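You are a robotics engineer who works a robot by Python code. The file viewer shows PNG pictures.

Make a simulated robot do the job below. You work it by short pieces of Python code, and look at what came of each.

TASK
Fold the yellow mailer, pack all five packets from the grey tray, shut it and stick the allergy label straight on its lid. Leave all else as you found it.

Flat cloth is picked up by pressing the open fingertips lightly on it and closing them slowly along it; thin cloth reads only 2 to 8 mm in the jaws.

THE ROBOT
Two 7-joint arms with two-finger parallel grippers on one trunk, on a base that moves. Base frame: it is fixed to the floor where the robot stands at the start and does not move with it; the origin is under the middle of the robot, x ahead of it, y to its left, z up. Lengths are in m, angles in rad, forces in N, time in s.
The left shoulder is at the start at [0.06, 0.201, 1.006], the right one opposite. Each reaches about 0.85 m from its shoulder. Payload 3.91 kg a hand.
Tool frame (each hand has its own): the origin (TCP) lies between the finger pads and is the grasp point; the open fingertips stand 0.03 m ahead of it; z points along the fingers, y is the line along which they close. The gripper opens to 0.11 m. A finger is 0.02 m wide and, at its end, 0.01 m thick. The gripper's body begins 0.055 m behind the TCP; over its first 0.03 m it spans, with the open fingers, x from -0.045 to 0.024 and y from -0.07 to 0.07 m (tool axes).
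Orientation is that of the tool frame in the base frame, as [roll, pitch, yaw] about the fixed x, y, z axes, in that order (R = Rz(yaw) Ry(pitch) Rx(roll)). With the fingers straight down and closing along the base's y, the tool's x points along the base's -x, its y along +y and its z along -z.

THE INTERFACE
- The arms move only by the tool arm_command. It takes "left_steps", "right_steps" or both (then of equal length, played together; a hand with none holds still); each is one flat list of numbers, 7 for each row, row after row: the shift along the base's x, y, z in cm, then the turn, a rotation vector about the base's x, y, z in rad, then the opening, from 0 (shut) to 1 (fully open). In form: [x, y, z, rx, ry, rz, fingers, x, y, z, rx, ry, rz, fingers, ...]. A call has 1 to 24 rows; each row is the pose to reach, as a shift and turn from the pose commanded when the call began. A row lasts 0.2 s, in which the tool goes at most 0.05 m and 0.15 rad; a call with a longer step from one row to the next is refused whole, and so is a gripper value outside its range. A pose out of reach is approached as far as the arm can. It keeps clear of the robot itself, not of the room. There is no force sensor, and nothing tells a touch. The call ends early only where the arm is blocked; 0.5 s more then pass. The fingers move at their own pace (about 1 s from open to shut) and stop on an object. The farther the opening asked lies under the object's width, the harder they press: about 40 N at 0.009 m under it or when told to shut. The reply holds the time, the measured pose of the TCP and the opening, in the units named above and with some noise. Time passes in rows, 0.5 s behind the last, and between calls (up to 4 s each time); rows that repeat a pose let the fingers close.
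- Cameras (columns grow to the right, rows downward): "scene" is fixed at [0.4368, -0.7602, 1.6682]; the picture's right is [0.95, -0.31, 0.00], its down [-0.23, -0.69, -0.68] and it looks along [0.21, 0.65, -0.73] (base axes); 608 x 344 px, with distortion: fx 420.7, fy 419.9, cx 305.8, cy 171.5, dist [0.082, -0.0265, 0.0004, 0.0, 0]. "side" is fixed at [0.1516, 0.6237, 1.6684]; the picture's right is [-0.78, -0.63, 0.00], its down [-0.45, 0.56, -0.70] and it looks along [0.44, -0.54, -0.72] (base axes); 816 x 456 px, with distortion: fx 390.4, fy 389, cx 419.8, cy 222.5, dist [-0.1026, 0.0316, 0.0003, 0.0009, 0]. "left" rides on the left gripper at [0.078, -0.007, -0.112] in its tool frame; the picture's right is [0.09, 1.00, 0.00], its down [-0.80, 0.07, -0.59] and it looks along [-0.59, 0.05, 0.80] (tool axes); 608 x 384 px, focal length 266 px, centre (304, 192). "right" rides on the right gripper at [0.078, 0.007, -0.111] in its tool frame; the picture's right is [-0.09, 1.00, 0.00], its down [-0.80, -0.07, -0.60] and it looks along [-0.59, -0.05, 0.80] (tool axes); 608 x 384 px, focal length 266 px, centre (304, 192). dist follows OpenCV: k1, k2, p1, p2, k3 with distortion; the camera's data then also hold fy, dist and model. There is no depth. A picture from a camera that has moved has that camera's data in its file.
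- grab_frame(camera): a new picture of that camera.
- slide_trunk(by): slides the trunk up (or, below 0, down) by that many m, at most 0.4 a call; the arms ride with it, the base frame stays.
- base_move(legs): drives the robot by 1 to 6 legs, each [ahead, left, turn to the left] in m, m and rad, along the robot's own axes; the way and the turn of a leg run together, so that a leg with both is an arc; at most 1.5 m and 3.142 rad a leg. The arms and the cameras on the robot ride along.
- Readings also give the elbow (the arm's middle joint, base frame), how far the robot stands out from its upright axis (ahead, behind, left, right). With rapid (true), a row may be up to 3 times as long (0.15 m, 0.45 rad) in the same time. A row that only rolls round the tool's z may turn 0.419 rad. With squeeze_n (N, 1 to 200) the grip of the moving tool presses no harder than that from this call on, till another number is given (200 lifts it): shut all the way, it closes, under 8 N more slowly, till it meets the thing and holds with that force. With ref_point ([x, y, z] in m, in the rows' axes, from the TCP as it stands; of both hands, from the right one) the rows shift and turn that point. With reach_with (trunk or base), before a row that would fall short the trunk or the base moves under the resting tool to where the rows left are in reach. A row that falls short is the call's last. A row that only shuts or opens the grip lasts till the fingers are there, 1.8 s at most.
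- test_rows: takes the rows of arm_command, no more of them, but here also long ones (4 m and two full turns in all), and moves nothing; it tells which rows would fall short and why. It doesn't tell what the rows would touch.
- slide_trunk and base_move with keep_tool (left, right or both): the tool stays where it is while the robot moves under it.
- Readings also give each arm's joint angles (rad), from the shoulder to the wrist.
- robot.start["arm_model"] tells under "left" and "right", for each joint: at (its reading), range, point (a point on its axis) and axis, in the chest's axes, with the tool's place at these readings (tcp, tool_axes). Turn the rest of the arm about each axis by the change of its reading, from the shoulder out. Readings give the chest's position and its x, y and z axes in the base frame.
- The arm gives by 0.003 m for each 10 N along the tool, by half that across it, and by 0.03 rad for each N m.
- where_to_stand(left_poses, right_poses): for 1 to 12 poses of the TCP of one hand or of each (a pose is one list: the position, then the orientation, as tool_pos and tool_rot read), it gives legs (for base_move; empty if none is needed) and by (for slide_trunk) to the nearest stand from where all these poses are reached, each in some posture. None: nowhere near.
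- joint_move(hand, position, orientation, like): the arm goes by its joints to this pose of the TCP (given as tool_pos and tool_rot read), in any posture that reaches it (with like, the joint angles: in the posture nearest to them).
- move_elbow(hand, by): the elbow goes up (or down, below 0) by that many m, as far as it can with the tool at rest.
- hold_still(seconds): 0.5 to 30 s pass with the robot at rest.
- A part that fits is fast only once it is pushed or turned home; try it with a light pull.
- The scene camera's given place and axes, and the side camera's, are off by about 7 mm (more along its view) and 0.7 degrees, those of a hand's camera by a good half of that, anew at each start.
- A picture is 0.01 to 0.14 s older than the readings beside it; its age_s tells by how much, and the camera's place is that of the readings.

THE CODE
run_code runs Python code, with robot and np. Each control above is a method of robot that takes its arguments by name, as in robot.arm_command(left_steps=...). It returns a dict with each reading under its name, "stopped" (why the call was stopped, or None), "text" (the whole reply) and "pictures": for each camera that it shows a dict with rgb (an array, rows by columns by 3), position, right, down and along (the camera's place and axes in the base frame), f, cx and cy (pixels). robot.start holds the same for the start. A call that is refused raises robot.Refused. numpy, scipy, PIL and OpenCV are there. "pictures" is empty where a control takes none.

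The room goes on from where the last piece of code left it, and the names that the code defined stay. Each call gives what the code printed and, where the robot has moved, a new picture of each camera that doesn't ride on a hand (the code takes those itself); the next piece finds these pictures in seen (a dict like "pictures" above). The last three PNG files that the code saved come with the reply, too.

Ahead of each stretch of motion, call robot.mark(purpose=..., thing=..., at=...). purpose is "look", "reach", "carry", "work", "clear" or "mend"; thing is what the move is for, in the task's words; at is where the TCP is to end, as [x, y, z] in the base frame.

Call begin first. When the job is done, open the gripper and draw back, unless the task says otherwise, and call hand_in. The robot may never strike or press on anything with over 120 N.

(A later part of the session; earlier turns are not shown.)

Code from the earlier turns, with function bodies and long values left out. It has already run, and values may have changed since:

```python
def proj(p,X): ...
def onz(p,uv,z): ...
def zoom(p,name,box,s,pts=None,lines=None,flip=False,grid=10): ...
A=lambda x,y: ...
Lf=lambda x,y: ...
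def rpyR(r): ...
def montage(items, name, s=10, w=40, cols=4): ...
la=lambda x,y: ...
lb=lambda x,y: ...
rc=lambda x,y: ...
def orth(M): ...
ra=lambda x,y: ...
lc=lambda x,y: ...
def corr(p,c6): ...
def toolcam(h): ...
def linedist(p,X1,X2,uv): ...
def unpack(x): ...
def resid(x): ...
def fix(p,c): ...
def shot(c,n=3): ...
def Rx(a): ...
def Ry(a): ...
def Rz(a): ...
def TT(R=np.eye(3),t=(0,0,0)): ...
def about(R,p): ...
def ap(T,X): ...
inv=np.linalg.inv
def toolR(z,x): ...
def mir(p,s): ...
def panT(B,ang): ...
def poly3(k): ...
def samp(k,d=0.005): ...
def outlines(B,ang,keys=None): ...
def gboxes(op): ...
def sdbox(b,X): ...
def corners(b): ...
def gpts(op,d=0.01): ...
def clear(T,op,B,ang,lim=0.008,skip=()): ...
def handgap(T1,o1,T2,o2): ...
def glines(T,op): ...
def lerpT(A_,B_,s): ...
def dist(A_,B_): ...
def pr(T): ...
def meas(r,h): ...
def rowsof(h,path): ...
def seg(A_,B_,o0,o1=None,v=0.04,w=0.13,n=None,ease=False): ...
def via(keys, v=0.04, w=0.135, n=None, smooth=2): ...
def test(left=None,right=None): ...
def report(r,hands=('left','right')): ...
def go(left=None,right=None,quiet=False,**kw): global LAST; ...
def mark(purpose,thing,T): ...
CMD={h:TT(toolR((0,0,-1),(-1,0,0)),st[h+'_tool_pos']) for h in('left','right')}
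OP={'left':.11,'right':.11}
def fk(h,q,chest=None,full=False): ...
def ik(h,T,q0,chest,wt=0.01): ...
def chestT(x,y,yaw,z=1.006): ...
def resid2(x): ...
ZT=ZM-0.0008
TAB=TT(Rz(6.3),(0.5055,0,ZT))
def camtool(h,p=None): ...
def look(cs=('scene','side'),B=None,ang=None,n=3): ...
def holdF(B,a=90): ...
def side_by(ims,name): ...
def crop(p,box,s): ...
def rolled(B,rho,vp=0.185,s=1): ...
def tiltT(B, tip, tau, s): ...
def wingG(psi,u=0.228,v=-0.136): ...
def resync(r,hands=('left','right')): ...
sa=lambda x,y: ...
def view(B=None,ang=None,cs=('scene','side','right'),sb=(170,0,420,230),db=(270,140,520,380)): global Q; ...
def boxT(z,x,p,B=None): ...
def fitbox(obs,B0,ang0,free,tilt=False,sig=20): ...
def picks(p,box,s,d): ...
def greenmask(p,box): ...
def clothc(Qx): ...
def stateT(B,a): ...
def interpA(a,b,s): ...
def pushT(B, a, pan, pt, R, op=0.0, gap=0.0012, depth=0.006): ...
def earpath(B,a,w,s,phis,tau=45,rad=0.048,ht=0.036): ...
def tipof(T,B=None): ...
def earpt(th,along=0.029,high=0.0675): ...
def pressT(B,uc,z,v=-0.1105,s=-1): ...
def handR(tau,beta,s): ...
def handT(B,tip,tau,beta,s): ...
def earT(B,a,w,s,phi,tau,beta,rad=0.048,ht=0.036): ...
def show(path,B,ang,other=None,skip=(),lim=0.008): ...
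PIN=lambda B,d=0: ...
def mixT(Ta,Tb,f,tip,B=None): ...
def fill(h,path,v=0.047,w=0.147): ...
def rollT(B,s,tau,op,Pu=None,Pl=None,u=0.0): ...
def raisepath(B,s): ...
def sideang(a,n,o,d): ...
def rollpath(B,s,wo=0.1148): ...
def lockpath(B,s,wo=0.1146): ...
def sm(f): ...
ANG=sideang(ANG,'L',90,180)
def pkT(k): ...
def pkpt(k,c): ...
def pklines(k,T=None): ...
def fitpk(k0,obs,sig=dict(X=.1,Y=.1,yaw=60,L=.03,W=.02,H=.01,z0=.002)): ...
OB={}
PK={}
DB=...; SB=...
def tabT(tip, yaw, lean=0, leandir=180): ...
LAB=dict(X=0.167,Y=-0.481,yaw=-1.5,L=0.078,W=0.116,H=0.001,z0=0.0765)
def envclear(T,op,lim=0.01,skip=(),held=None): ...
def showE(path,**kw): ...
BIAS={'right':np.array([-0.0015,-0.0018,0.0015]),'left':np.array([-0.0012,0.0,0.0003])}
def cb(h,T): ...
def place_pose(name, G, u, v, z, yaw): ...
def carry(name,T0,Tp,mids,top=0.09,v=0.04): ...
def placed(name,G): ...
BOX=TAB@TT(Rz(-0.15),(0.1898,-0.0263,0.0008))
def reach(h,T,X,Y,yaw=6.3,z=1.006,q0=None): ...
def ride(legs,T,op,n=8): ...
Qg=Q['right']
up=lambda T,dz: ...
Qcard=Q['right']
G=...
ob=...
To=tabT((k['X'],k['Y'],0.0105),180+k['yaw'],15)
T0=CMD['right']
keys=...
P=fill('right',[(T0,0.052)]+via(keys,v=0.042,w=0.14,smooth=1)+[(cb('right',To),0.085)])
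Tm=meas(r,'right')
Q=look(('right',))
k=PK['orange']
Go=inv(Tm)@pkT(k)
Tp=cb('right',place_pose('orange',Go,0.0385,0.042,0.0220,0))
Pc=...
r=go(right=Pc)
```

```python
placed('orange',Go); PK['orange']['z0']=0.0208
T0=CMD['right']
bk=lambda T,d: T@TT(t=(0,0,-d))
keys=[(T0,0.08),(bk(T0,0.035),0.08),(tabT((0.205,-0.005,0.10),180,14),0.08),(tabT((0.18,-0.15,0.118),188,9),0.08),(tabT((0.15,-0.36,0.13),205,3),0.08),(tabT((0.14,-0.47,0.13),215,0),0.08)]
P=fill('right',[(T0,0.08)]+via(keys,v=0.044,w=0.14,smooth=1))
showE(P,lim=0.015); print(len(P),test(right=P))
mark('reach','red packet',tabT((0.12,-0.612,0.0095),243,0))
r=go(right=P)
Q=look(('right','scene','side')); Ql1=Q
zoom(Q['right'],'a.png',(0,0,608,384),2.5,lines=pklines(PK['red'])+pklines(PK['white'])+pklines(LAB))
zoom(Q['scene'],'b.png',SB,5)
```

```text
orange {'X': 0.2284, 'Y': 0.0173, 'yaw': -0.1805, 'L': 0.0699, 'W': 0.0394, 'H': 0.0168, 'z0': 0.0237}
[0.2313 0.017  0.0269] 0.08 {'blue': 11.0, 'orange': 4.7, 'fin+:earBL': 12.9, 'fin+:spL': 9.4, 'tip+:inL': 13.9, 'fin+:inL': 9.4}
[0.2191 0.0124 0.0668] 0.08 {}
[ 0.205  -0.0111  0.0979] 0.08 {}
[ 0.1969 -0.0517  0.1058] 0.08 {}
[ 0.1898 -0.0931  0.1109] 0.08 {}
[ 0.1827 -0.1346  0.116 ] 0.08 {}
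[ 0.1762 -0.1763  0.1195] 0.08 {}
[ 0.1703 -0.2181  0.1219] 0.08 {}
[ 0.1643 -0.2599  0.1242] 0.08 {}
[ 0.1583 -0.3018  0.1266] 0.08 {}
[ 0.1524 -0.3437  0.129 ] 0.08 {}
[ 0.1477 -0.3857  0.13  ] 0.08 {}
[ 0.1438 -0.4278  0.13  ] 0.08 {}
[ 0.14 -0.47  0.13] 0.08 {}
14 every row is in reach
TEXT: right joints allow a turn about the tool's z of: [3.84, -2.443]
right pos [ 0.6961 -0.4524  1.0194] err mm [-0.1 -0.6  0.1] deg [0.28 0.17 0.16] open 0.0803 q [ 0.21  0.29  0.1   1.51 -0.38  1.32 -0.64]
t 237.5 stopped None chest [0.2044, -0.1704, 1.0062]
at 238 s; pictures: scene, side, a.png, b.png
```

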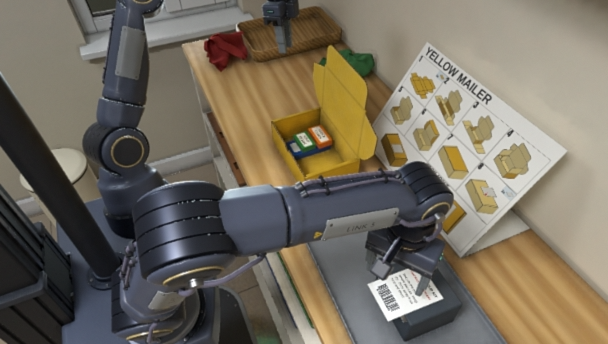

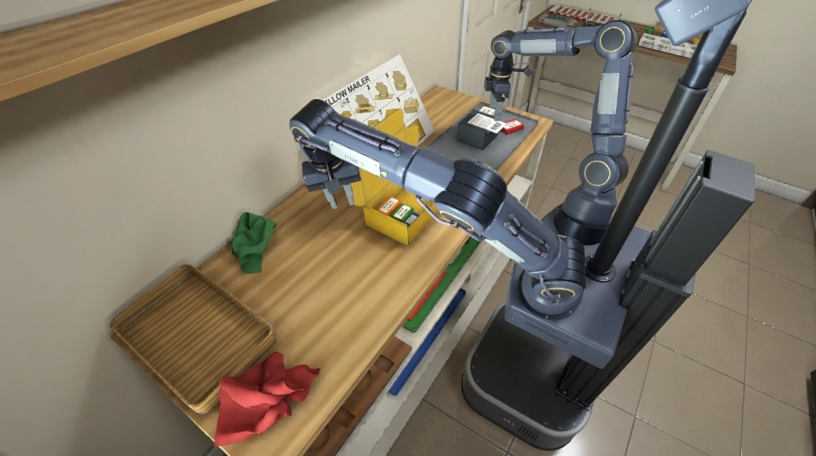

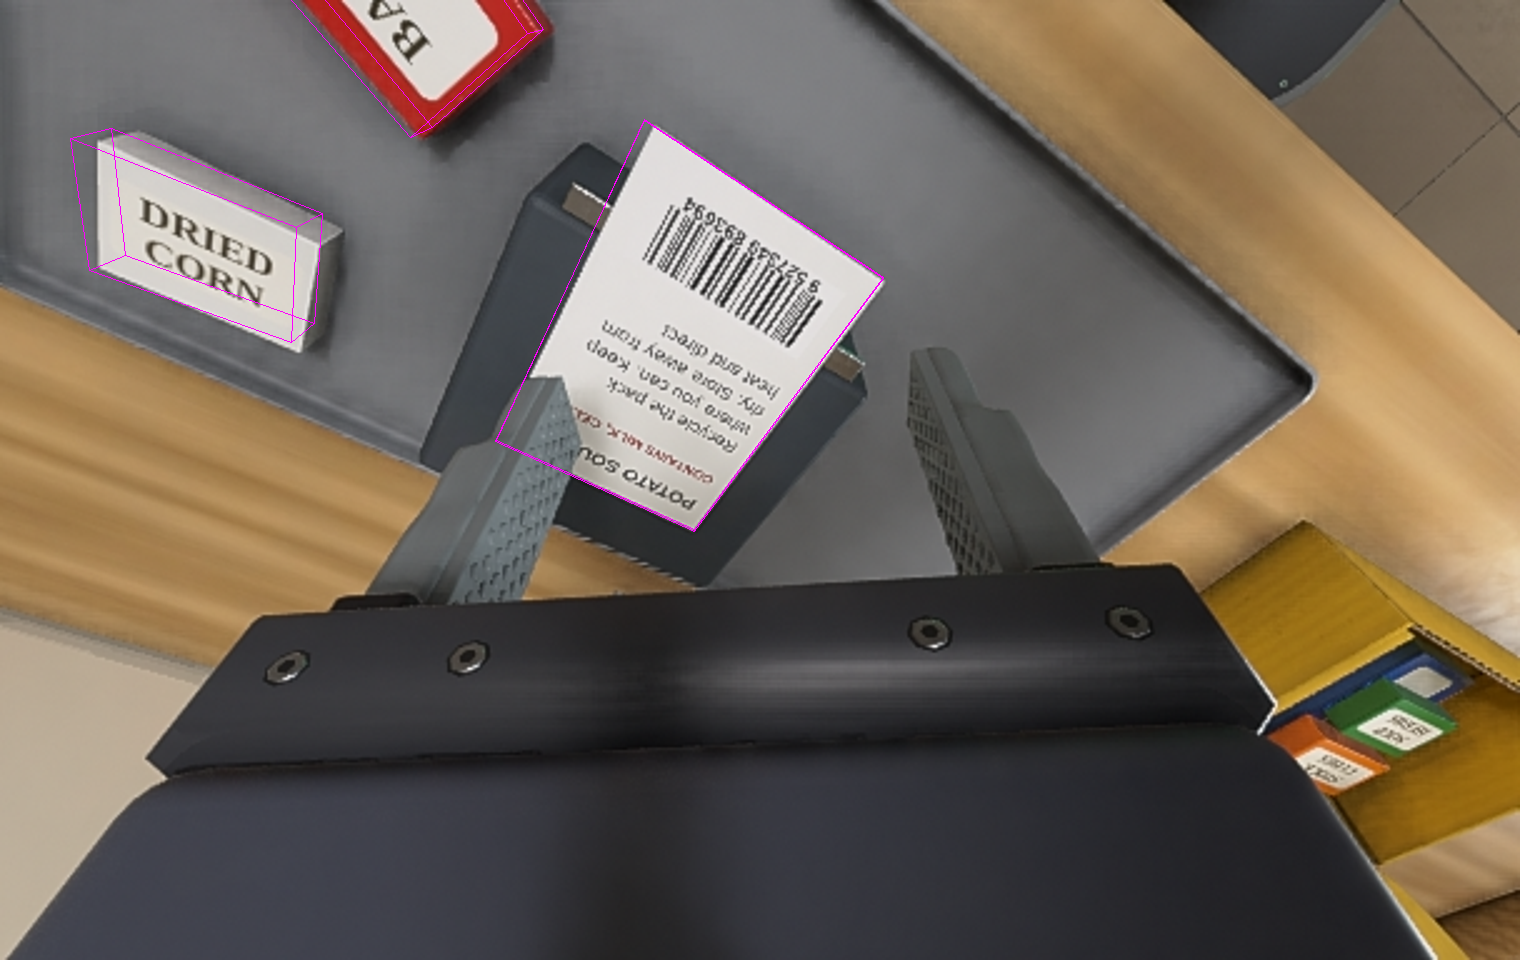

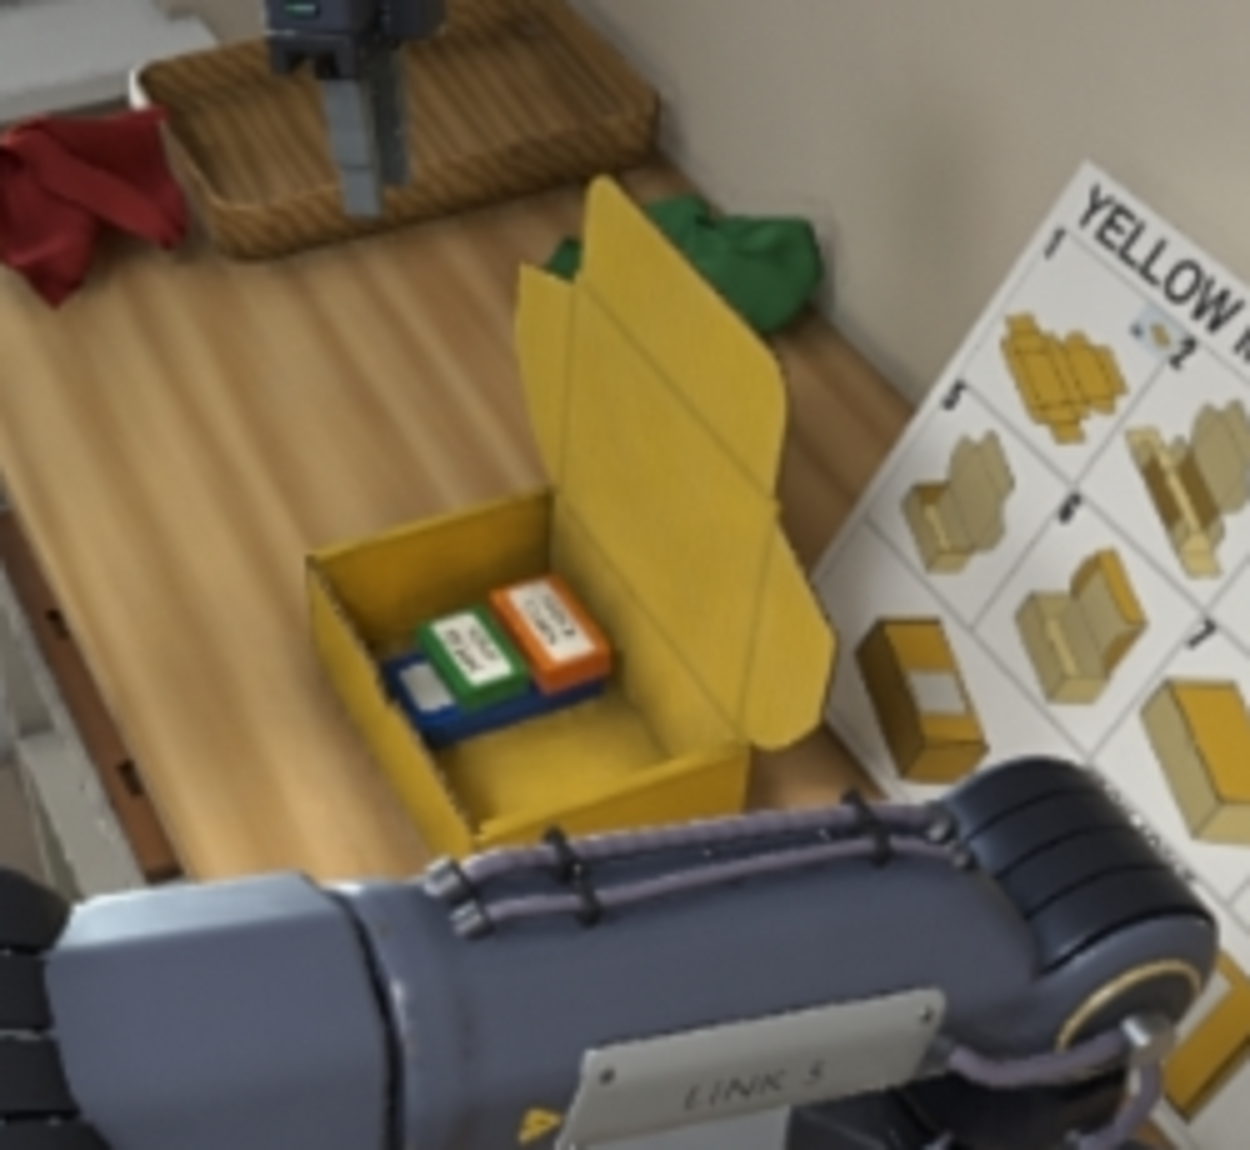

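```python
p=Ql1['right']
zoom(p,'a.png',(20,0,240,160),6)
zoom(p,'b.png',(150,30,370,250),5)
for n in ('red','white'):
    for c in [(a,b,z) for a in(-1,1) for b in (-1,1) for z in (0,1)]: print(n,c,((proj(p,pkpt(PK[n],c))[0]-(20,0))*6).round())
```

```text
red (-1, -1, 0) [ 645. -702.]
red (-1, -1, 1) [ 547. -764.]
red (-1, 1, 0) [1181.   68.]
red (-1, 1, 1) [1143.   77.]
red (1, -1, 0) [ 368. -350.]
red (1, -1, 1) [ 255. -377.]
red (1, 1, 0) [916. 302.]
red (1, 1, 1) [862. 326.]
white (-1, -1, 0) [145. 306.]
white (-1, -1, 1) [ 47. 328.]
white (-1, 1, 0) [650. 510.]
white (-1, 1, 1) [589. 542.]
white (1, -1, 0) [177. 609.]
white (1, -1, 1) [ 91. 647.]
white (1, 1, 0) [633. 774.]
white (1, 1, 1) [576. 818.]
at 238 s; pictures: a.png, b.png
```

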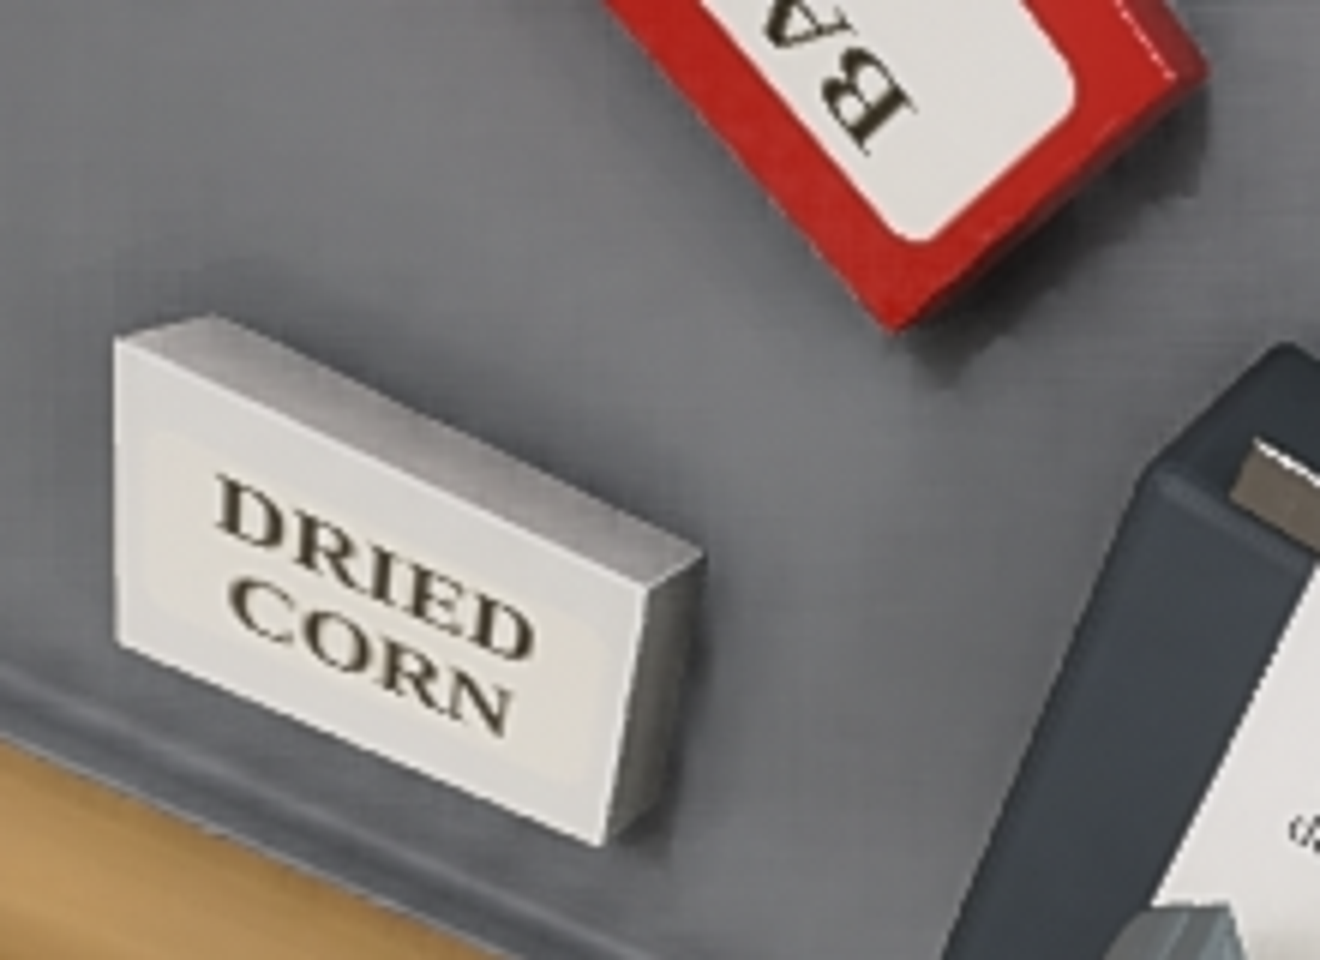

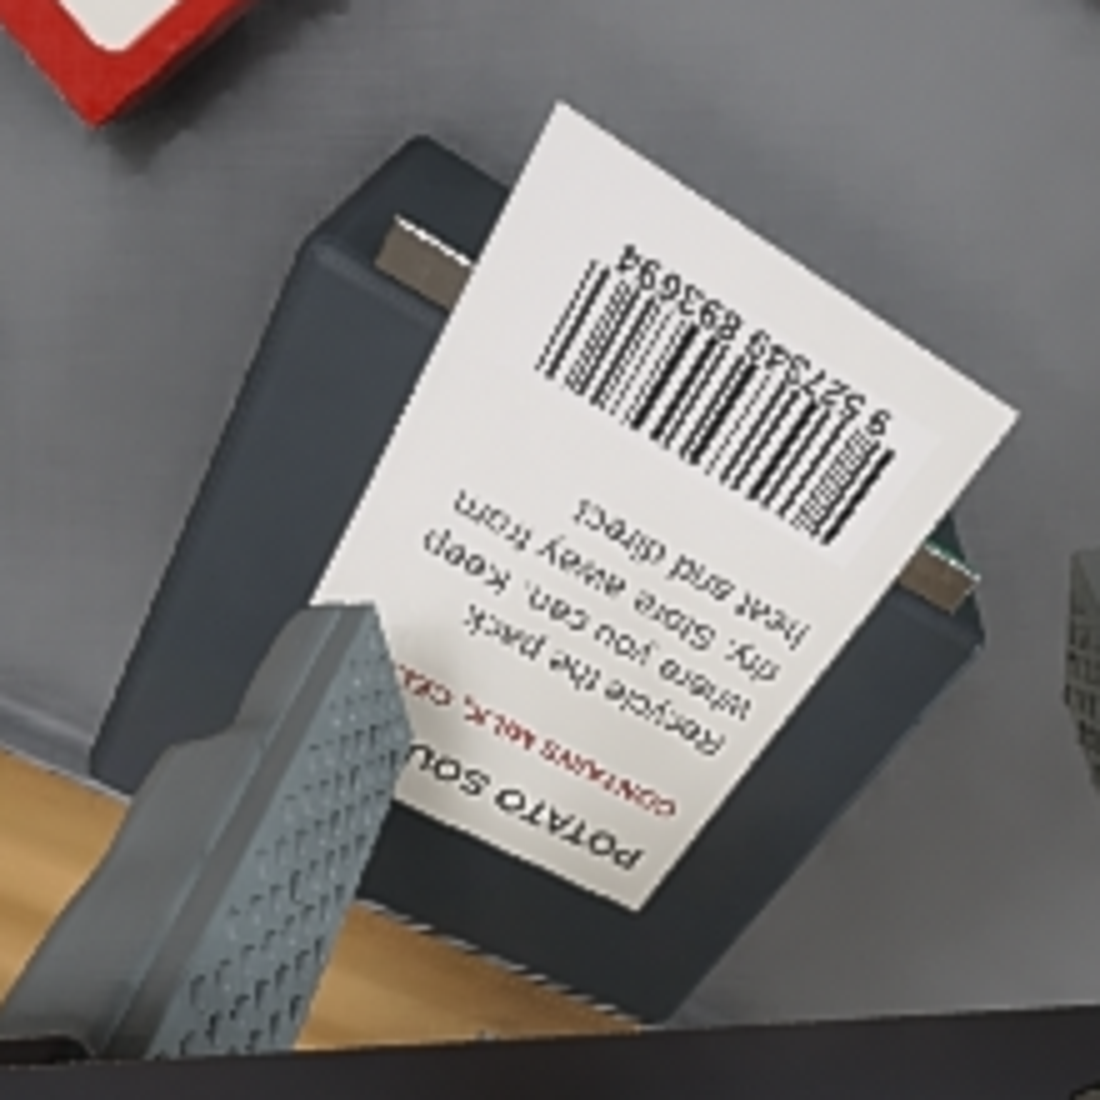

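```python
bx=(20,0,240,160)
obw=picks(p,bx,6,{(-1,-1,1):(113,338),(-1,-1,0):(212,313),(-1,1,1):(648,588),(-1,1,0):(707,553),(1,1,1):(603,848),(1,-1,1):(115,642)})
obr=picks(p,bx,6,{(1,1,1):(893,335),(-1,1,1):(1175,78),(-1,1,0):(1212,70)})
kw=fitpk(PK['white'],obw+OB['white']); kw2=fitpk(PK['white'],obw)
kr=fitpk(PK['red'],obr*2+OB['red'])
for xy in [(600,0),(893,335),(1175,78),(1115,0)]:
    print(ap(inv(TAB),onz(p,np.array([20+xy[0]/6,xy[1]/6]),ZT+0.0225)).round(4))
```

```text
{'X': 0.2412, 'Y': -0.6408, 'yaw': 0.6279, 'L': 0.0696, 'W': 0.0493, 'H': 0.0186, 'z0': 0.0037} res [0.2 0.2 0.2 0.2 0.2 0.4 0.7 0.8 1.1]
{'X': 0.2416, 'Y': -0.6411, 'yaw': 0.5714, 'L': 0.0698, 'W': 0.0494, 'H': 0.0187, 'z0': 0.003} res [0.2 0.1 0.2 0.2 0.3 0.3]
{'X': 0.1187, 'Y': -0.6083, 'yaw': -26.0674, 'L': 0.0842, 'W': 0.0535, 'H': 0.0199, 'z0': 0.0044} res [0.  0.1 0.  0.  0.1 0.  0.8 0.5 0.2 0.4 0.3]
[ 0.1421 -0.6232  0.0225]
[ 0.162  -0.5824  0.0225]
[ 0.1135 -0.5587  0.0225]
[ 0.1095 -0.5679  0.0225]
at 238 s; pictures: none, as the robot has not moved
```

```python
kr['yaw']=-25.6; kr['z0']=0.0035; PK['red']=kr; PK['white']=kw
Tr=tabT((kr['X'],kr['Y'],0.0100),270+kr['yaw'],0)
keys=[(CMD['right'],0.08),(tabT((0.125,-0.57,0.118),235,0),0.076),(cb('right',tabT((0.119,-0.606,0.075),244,0)),0.075),(cb('right',up(Tr,0.012)),0.075)]
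P=fill('right',via(keys,v=0.04,w=0.14,smooth=1)+[(cb('right',Tr),0.075)])
showE(P,lim=0.02); print(test(right=P))
Gr=inv(Tr)@pkT(kr)
Tp=place_pose('red',Gr,0.008,-0.046,0.002,-90)
print(tipof(Tp,BOX),Tp[:3,0])
mids=[tabT((0.118,-0.595,0.105),240,0),tabT((0.13,-0.5,0.125),226,0),tabT((0.16,-0.3,0.12),200,0),tabT((0.188,-0.15,0.11),184,0)]
Pc=carry('red',Tr,Tp,mids,top=0.085)
for T,o in Pc: print(tipof(T,TAB),envclear(T,0.0535,skip=('red',),held=(kr,Gr),lim=0.018))
print(envclear(Tp,0.066,skip=('red',),held=(kr,Gr),lim=0.018))
```

```text
[ 0.1349 -0.5041  0.1259] 0.079 {}
[ 0.1298 -0.5381  0.1218] 0.077 {}
[ 0.1247 -0.5709  0.113 ] 0.076 {}
[ 0.1206 -0.5939  0.0876] 0.075 {}
[ 0.1185 -0.6057  0.0556] 0.075 {}
[ 0.1183 -0.6075  0.021 ] 0.075 {'red': 10.0}
[ 0.1183 -0.6075  0.009 ] 0.075 {'red': 10.0, 'table': 9.0}
every row is in reach
[ 0.008  -0.046   0.0085] [-0.9942 -0.1071  0.    ]
[ 0.1186 -0.6074  0.0479] {}
[ 0.1183 -0.5996  0.085 ] {'held:disp': 17.5}
[ 0.1207 -0.5738  0.1092] {}
[ 0.1253 -0.5369  0.1172] {}
[ 0.1301 -0.4999  0.1238] {}
[ 0.1356 -0.4624  0.1241] {}
[ 0.1413 -0.4248  0.1231] {}
[ 0.1469 -0.3873  0.1222] {}
[ 0.1525 -0.3498  0.1212] {}
[ 0.1582 -0.3123  0.1203] {}
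[ 0.1647 -0.2749  0.1183] {}
[ 0.1716 -0.2377  0.1158] {}
[ 0.1786 -0.2005  0.1134] {}
[ 0.1855 -0.1632  0.1107] {}
[ 0.191  -0.1261  0.1052] {}
[ 0.1956 -0.0893  0.0971] {}
[ 0.1977 -0.0724  0.0673] {}
[ 0.1977 -0.0723  0.0293] {'joint:lid': 18.0, 'joint:tuck': 16.8}
[ 0.1977 -0.0723  0.0163] {'held:base': 9.0, 'orange': 15.6, 'tip+:base': 15.5, 'tip-:base': 15.5, 'joint:lid': 16.3, 'joint:tuck': 16.5, 'joint:wingR': 16.3, 'table': 16.3}
[ 0.1977 -0.0723  0.0093] {'held:base': 2.0, 'orange': 14.1, 'tip+:base': 8.5, 'tip-:base': 8.5, 'joint:lid': 16.0, 'joint:tuck': 16.5, 'joint:wingR': 16.1, 'table': 9.3}
{'held:base': 2.0, 'blue': 17.3, 'orange': 7.8, 'green': 11.9, 'tip+:base': 8.5, 'tip-:base': 8.5, 'joint:lid': 16.0, 'joint:tuck': 16.5, 'fin-:earFR': 17.7, 'fin-:earBR': 17.5, 'fin-:spR': 14.0, 'car-:spR': 14.2, 'fin-:inR': 14.0, 'car-:inR': 14.2, 'joint:wingR': 16.1, 'table': 9.3}
at 238 s; pictures: scene, side
```

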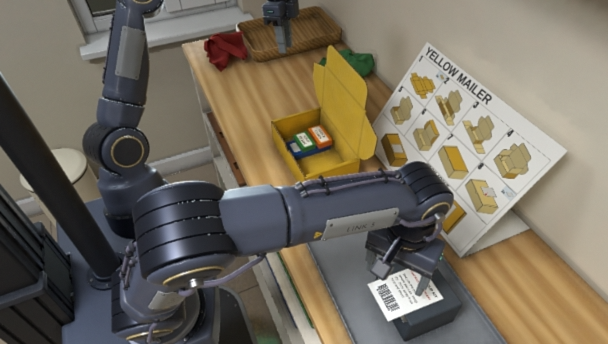

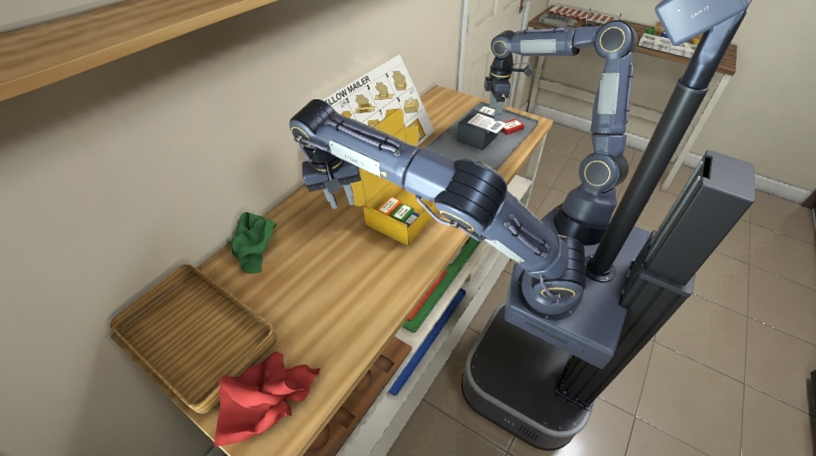

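```python
mark('reach','red packet',Tr)
r=go(right=P+[(cb('right',Tr),0.0)])
Tm=meas(r,'right'); print(tipof(Tm,TAB))
Qr=look(('right',))['right']; zoom(Qr,'d.png',(0,0,608,384),2.5,lines=pklines(PK['red']))
if 0.049<r['right_opening']<0.057:
    Gr=inv(Tm)@pkT(kr); Gr[1,3]=0
    Tp=cb('right',place_pose('red',Gr,0.008,-0.047,0.0022,-90))
    mids=[tabT((0.116,-0.603,0.11),241,0),tabT((0.13,-0.5,0.128),226,0),tabT((0.16,-0.3,0.12),200,0),tabT((0.188,-0.15,0.11),184,0)]
    Pc=fill('right',carry('red',CMD['right'],Tp,mids,top=0.085))
    print(len(Pc),test(right=Pc))
    mark('carry','red packet',Tp)
    r=go(right=Pc)
    print(ap(inv(BOX)@meas(r,'right')@Gr,(0,0,0)))
    Q=look(('scene','right')); zoom(Q['scene'],'a.png',SB,5); zoom(Q['right'],'b.png',(0,0,608,384),2.5)
```

```text
TEXT: right joints allow a turn about the tool's z of: [5.411, -1.745]
right pos [ 0.6897 -0.5913  0.8977] err mm [-0.  -0.5 -0.6] deg [ 0.25  0.19 -0.19] open 0.0539 q [ 0.56  0.45  0.04  1.51 -0.37  1.03 -1.48]
t 241.6 stopped None chest [0.2045, -0.1707, 1.0062]
[ 0.1181 -0.6078  0.0084]
20 every row is in reach
TEXT: right joints allow a turn about the tool's z of: [2.967, -4.014]
right pos [ 0.7108 -0.0512  0.8984] err mm [ 1.1 -0.7  2.2] deg [ 0.02 -0.17 -0.02] open 0.0539 q [-0.5   0.99  0.1   1.22 -0.42  1.16  0.78]
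t 246.1 stopped None chest [0.2044, -0.1694, 1.0053]
[ 0.0087 -0.0469  0.0034]
at 246 s; pictures: scene, side, d.png, a.png, b.png
```

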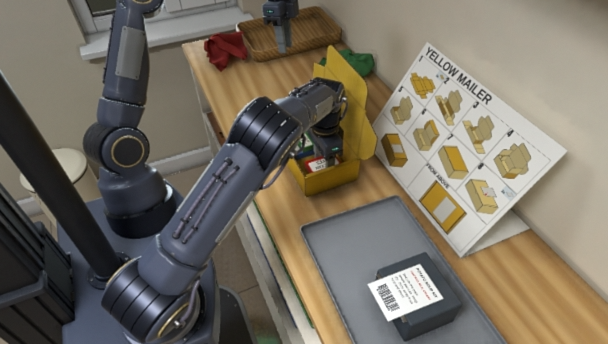

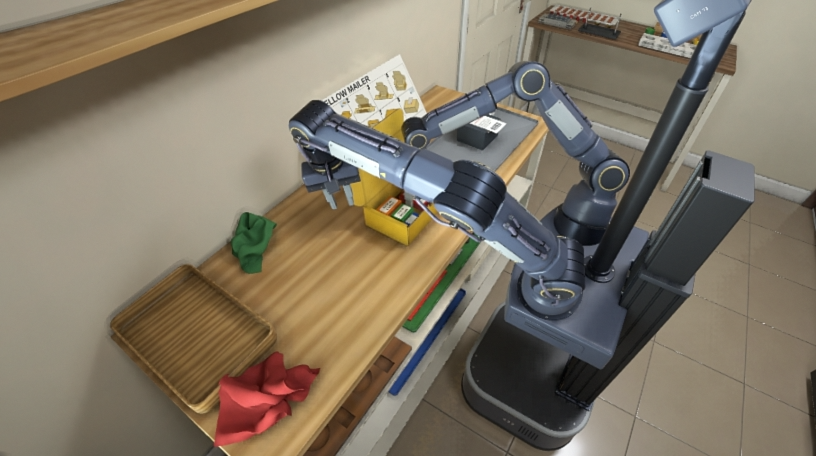

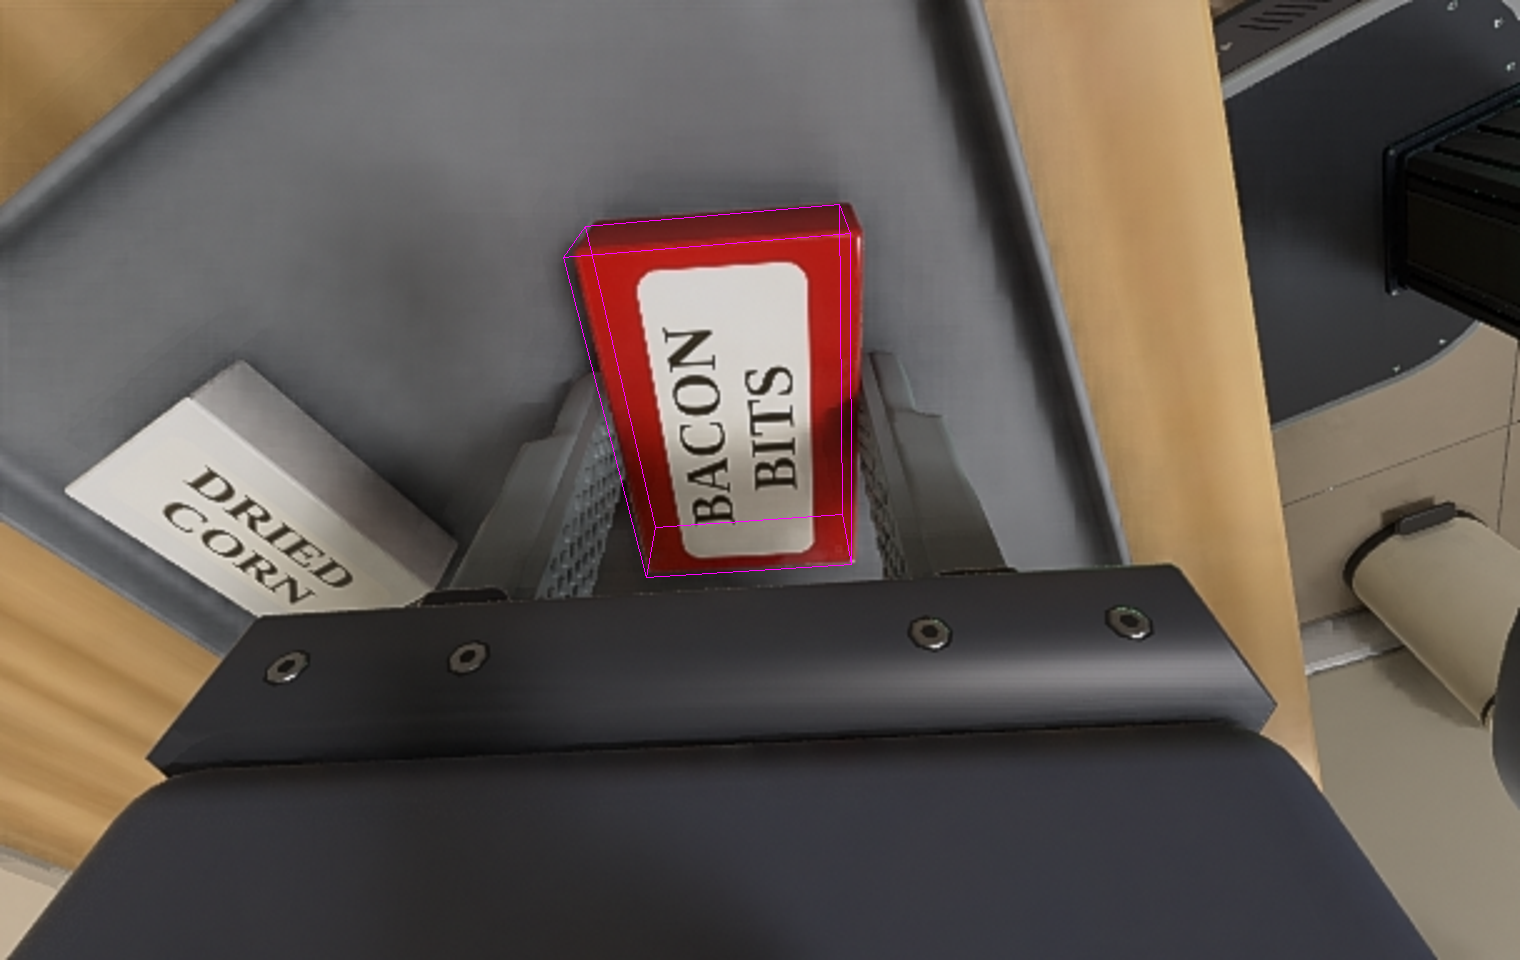

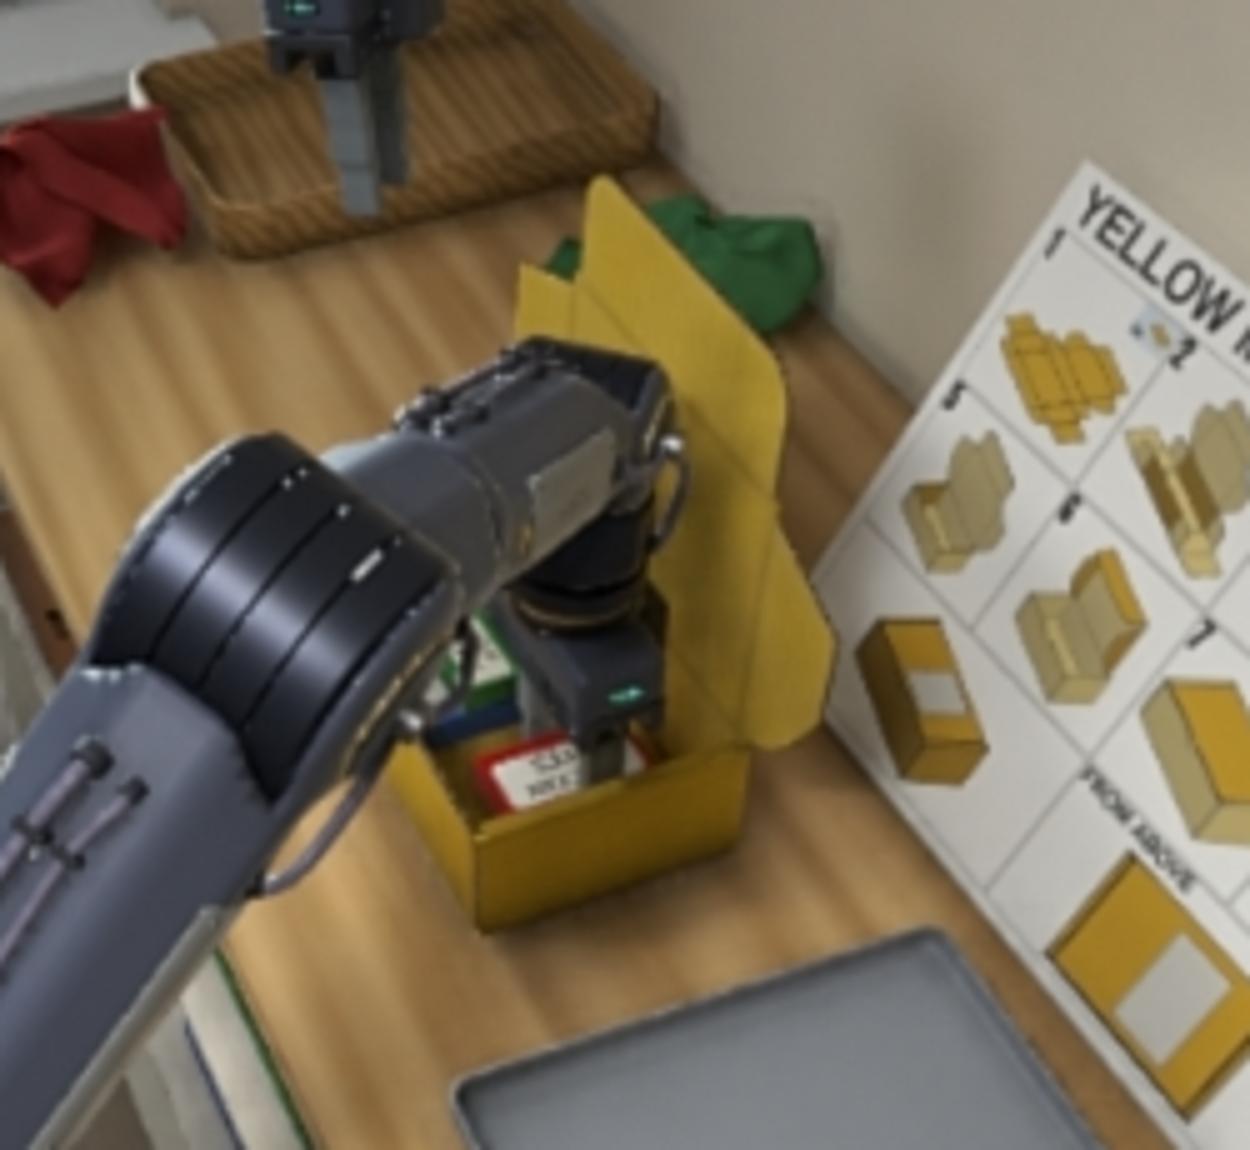

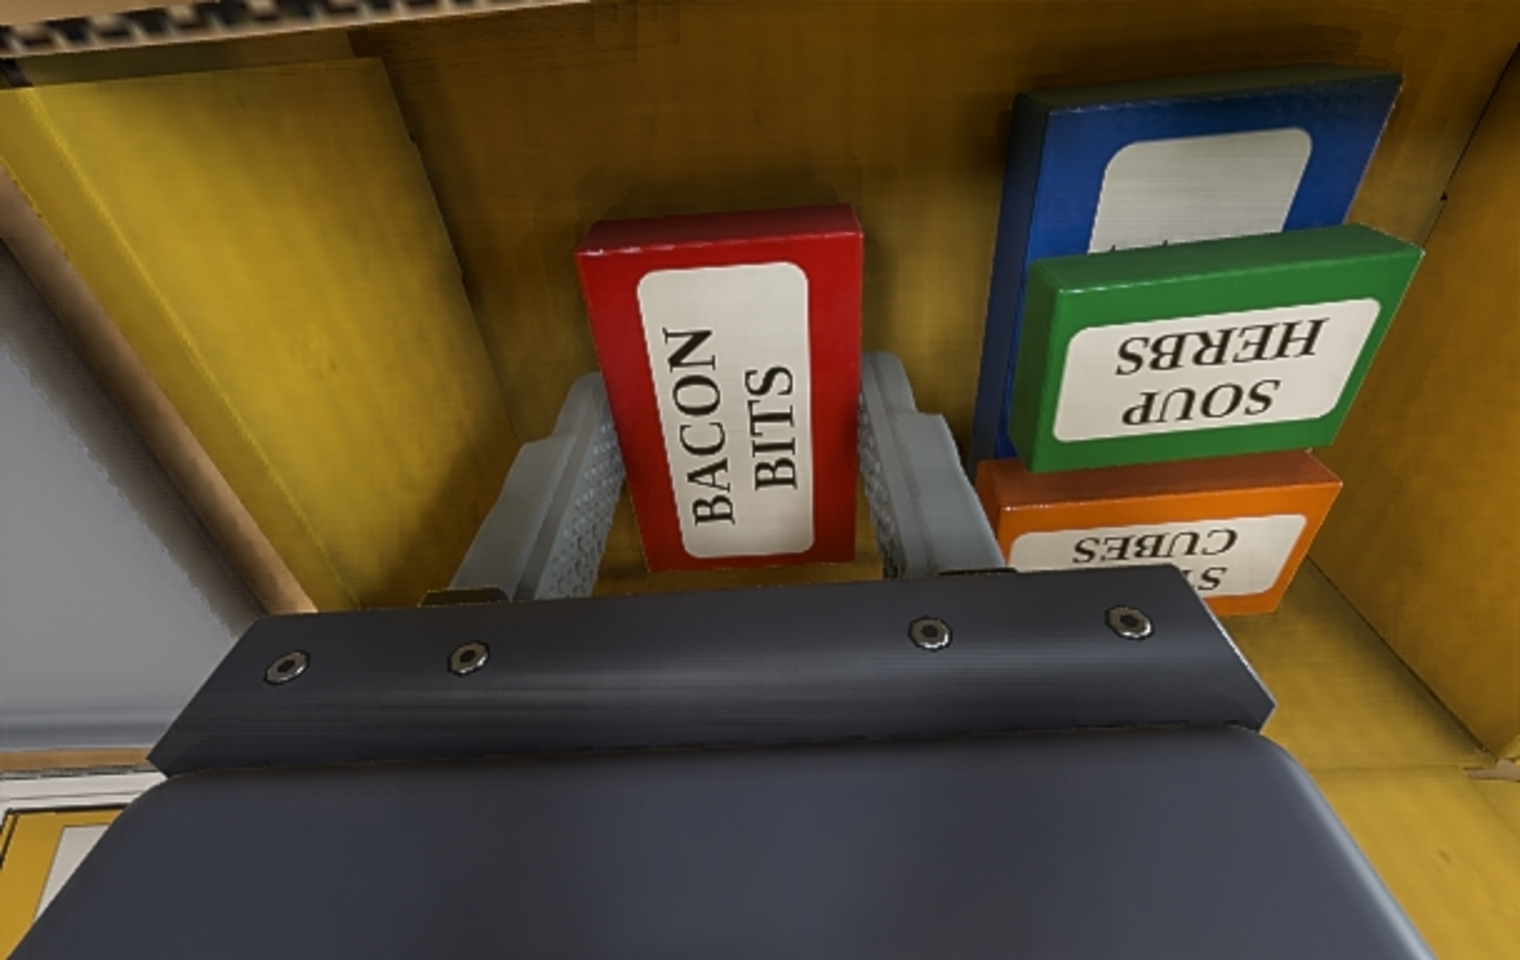

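```python
placed('red',Gr); PK['red']['z0']=0.0025
kw=PK['white']
Tw=tabT((kw['X'],kw['Y'],0.0110),270+kw['yaw'],0)
T0=CMD['right']
keys=[(T0,0.066),(up(T0,0.04),0.066),(tabT((0.194,-0.082,0.10),182,0),0.07),(tabT((0.185,-0.22,0.12),203,0),0.07),(tabT((0.205,-0.45,0.125),243,0),0.07),(tabT((0.232,-0.60,0.112),266,0),0.07),(cb('right',up(Tw,0.062)),0.07),(cb('right',up(Tw,0.012)),0.07)]
P=fill('right',[(T0,0.066)]+via(keys,v=0.046,w=0.14,smooth=1)+[(cb('right',Tw),0.07)])
showE(P,lim=0.02); print(len(P),test(right=P))
Gw=inv(Tw)@pkT(kw)
Tp=place_pose('white',Gw,0.008,-0.047,0.0218,-90)
mids=[tabT((0.236,-0.63,0.108),268,0),tabT((0.21,-0.48,0.128),246,0),tabT((0.185,-0.28,0.12),210,0),tabT((0.188,-0.15,0.11),188,0)]
Pc=carry('white',Tw,Tp,mids,top=0.068,v=0.044)
for T,o in Pc: print(tipof(T,TAB),envclear(T,0.0495,skip=('white',),held=(kw,Gw),lim=0.018))
print(envclear(Tp,0.063,skip=('white',),held=(kw,Gw),lim=0.018))
```

```text
red {'X': 0.1984, 'Y': -0.0733, 'yaw': -90.1723, 'L': 0.0842, 'W': 0.0535, 'H': 0.0199, 'z0': 0.0042}
[ 0.1975 -0.0725  0.0069] 0.066 {'blue': 17.4, 'orange': 8.2, 'green': 12.2, 'red': 5.5, 'tip+:base': 6.2, 'tip-:base': 5.9, 'joint:lid': 16.4, 'joint:tuck': 17.1, 'fin-:earFR': 17.3, 'fin-:earBR': 17.0, 'car-:earBR': 19.0, 'fin-:outR': 20.0, 'car-:outR': 18.1, 'fin-:spR': 13.5, 'car-:spR': 12.3, 'tip-:inR': 18.2, 'fin-:inR': 13.5, 'car-:inR': 12.3, 'joint:wingR': 16.8, 'table': 6.7}
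[ 0.197  -0.0739  0.0515] 0.067 {'orange': 19.6, 'joint:tuck': 18.8, 'fin-:outR': 19.7, 'tip-:spR': 16.5, 'fin-:spR': 13.9, 'tip-:inR': 16.5, 'fin-:inR': 13.9}
[ 0.1941 -0.0854  0.094 ] 0.069 {}
[ 0.191  -0.1272  0.1066] 0.07 {}
[ 0.1882 -0.1713  0.1129] 0.07 {}
[ 0.1859 -0.2155  0.1189] 0.07 {}
[ 0.1885 -0.26    0.1209] 0.07 {}
[ 0.1923 -0.3045  0.1218] 0.07 {}
[ 0.1962 -0.3489  0.1228] 0.07 {}
[ 0.2001 -0.3934  0.1238] 0.07 {}
[ 0.2041 -0.4378  0.1245] 0.07 {}
[ 0.2107 -0.4819  0.1222] 0.07 {}
[ 0.2186 -0.5257  0.1184] 0.07 {}
[ 0.2265 -0.5694  0.1146] 0.07 {}
[ 0.2343 -0.6103  0.1007] 0.07 {}
[ 0.2402 -0.6372  0.0664] 0.07 {}
[ 0.2408 -0.6399  0.022 ] 0.07 {'white': 10.0}
[ 0.2408 -0.6399  0.01  ] 0.07 {'white': 10.0, 'table': 10.0}
18 every row is in reach
[ 0.2405 -0.6393  0.0545] {}
[ 0.2367 -0.63    0.0966] {}
[ 0.2295 -0.5924  0.113 ] {}
[ 0.2221 -0.5499  0.1187] {}
[ 0.2148 -0.5074  0.1243] {}
[ 0.2081 -0.4645  0.1272] {}
[ 0.2027 -0.4213  0.1257] {}
[ 0.1973 -0.3782  0.1239] {}
[ 0.1919 -0.335   0.1222] {}
[ 0.1867 -0.2918  0.1204] {}
[ 0.1857 -0.2484  0.1176] {}
[ 0.1867 -0.205   0.1142] {}
[ 0.1879 -0.1616  0.1108] {}
[ 0.192  -0.1187  0.105 ] {}
[ 0.1971 -0.0783  0.0925] {}
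[ 0.1977 -0.0733  0.0499] {'joint:tuck': 17.7}
[ 0.1977 -0.0733  0.0369] {'red': 14.5, 'held:red': 7.2, 'joint:tuck': 17.1}
[ 0.1977 -0.0733  0.0299] {'red': 7.5, 'held:red': 0.2, 'joint:tuck': 16.8}
{'orange': 14.8, 'red': 8.8, 'held:red': 0.2, 'joint:tuck': 16.8, 'fin-:earBR': 18.0, 'fin-:spR': 14.5, 'fin-:inR': 14.5}
at 246 s; pictures: scene, side
```

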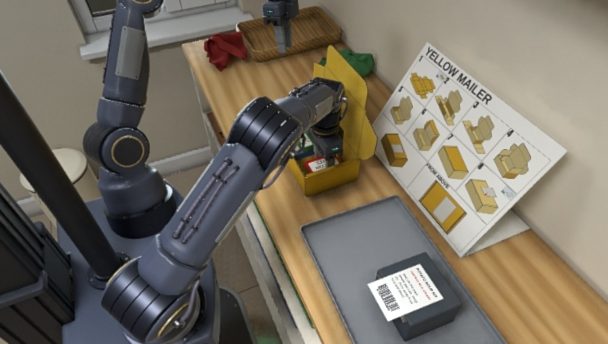

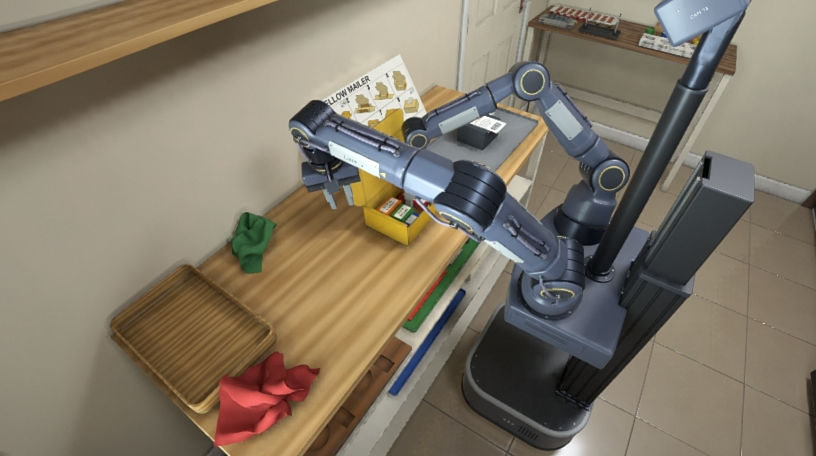

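```python
keys=[(T0,0.066),(up(T0,0.04),0.066),(tabT((0.195,-0.076,0.108),182,0),0.07),(tabT((0.185,-0.22,0.122),203,0),0.07),(tabT((0.205,-0.45,0.125),243,0),0.07),(tabT((0.234,-0.61,0.112),266,0),0.07),(cb('right',up(Tw,0.062)),0.07),(cb('right',up(Tw,0.012)),0.07)]
P=fill('right',[(T0,0.066)]+via(keys,v=0.043,w=0.14,smooth=1)+[(cb('right',Tw),0.07)])
print([tipof(T,TAB) for T,o in P[:5]])
mark('reach','white packet',Tw)
r=go(right=P+[(cb('right',Tw),0.0)])
Tm=meas(r,'right'); print(tipof(Tm,TAB))
Qw=look(('right',))['right']; zoom(Qw,'d.png',(0,0,608,384),2.5,lines=pklines(PK['white']))
if 0.045<r['right_opening']<0.053:
    Gw=inv(Tm)@pkT(kw); Gw[1,3]=0
    Tp=cb('right',place_pose('white',Gw,0.008,-0.046,0.0226,-90))
    Pc=fill('right',carry('white',CMD['right'],Tp,mids,top=0.078,v=0.043))
    print(len(Pc),test(right=Pc)); print([tipof(T,TAB) for T,o in Pc[-6:]])
    mark('carry','white packet',Tp)
    r=go(right=Pc)
    print(ap(inv(BOX)@meas(r,'right')@Gw,(0,0,0)))
    Q=look(('scene','right')); zoom(Q['scene'],'a.png',SB,5,lines=outlines(BOX,ANG)); zoom(Q['right'],'b.png',(0,0,608,384),2.5)
```

```text
[array([ 0.1975, -0.0725,  0.0069]), array([ 0.1972, -0.0729,  0.0498]), array([ 0.1956, -0.0761,  0.0925]), array([ 0.1926, -0.1103,  0.1113]), array([ 0.1897, -0.1529,  0.1155])]
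TEXT: right joints allow a turn about the tool's z of: [5.236, -1.222]
right pos [ 0.8163 -0.6106  0.8996] err mm [ 1.2 -1.   0.3] deg [0.21 0.18 0.11] open 0.0490 q [ 0.59  0.84  0.29  0.85 -0.54  1.36 -1.9 ]
t 253.0 stopped None chest [0.2041, -0.1696, 1.0064]
[ 0.2418 -0.6409  0.0103]
19 every row is in reach
[array([ 0.1888, -0.1457,  0.11  ]), array([ 0.1933, -0.1043,  0.1082]), array([ 0.197 , -0.0722,  0.0906]), array([ 0.1971, -0.0715,  0.049 ]), array([ 0.1971, -0.0715,  0.036 ]), array([ 0.1971, -0.0715,  0.029 ])]
TEXT: right joints allow a turn about the tool's z of: [2.967, -4.014]
right pos [ 0.7094 -0.0481  0.9191] err mm [0.2 1.4 0.8] deg [-0.07  0.11 -0.04] open 0.0490 q [-0.5   0.97  0.12  1.19 -0.42  1.22  0.77]
t 257.2 stopped None chest [0.2046, -0.1681, 1.0067]
[ 0.0079 -0.0438  0.0224]
at 257 s; pictures: scene, side, d.png, a.png, b.png
```

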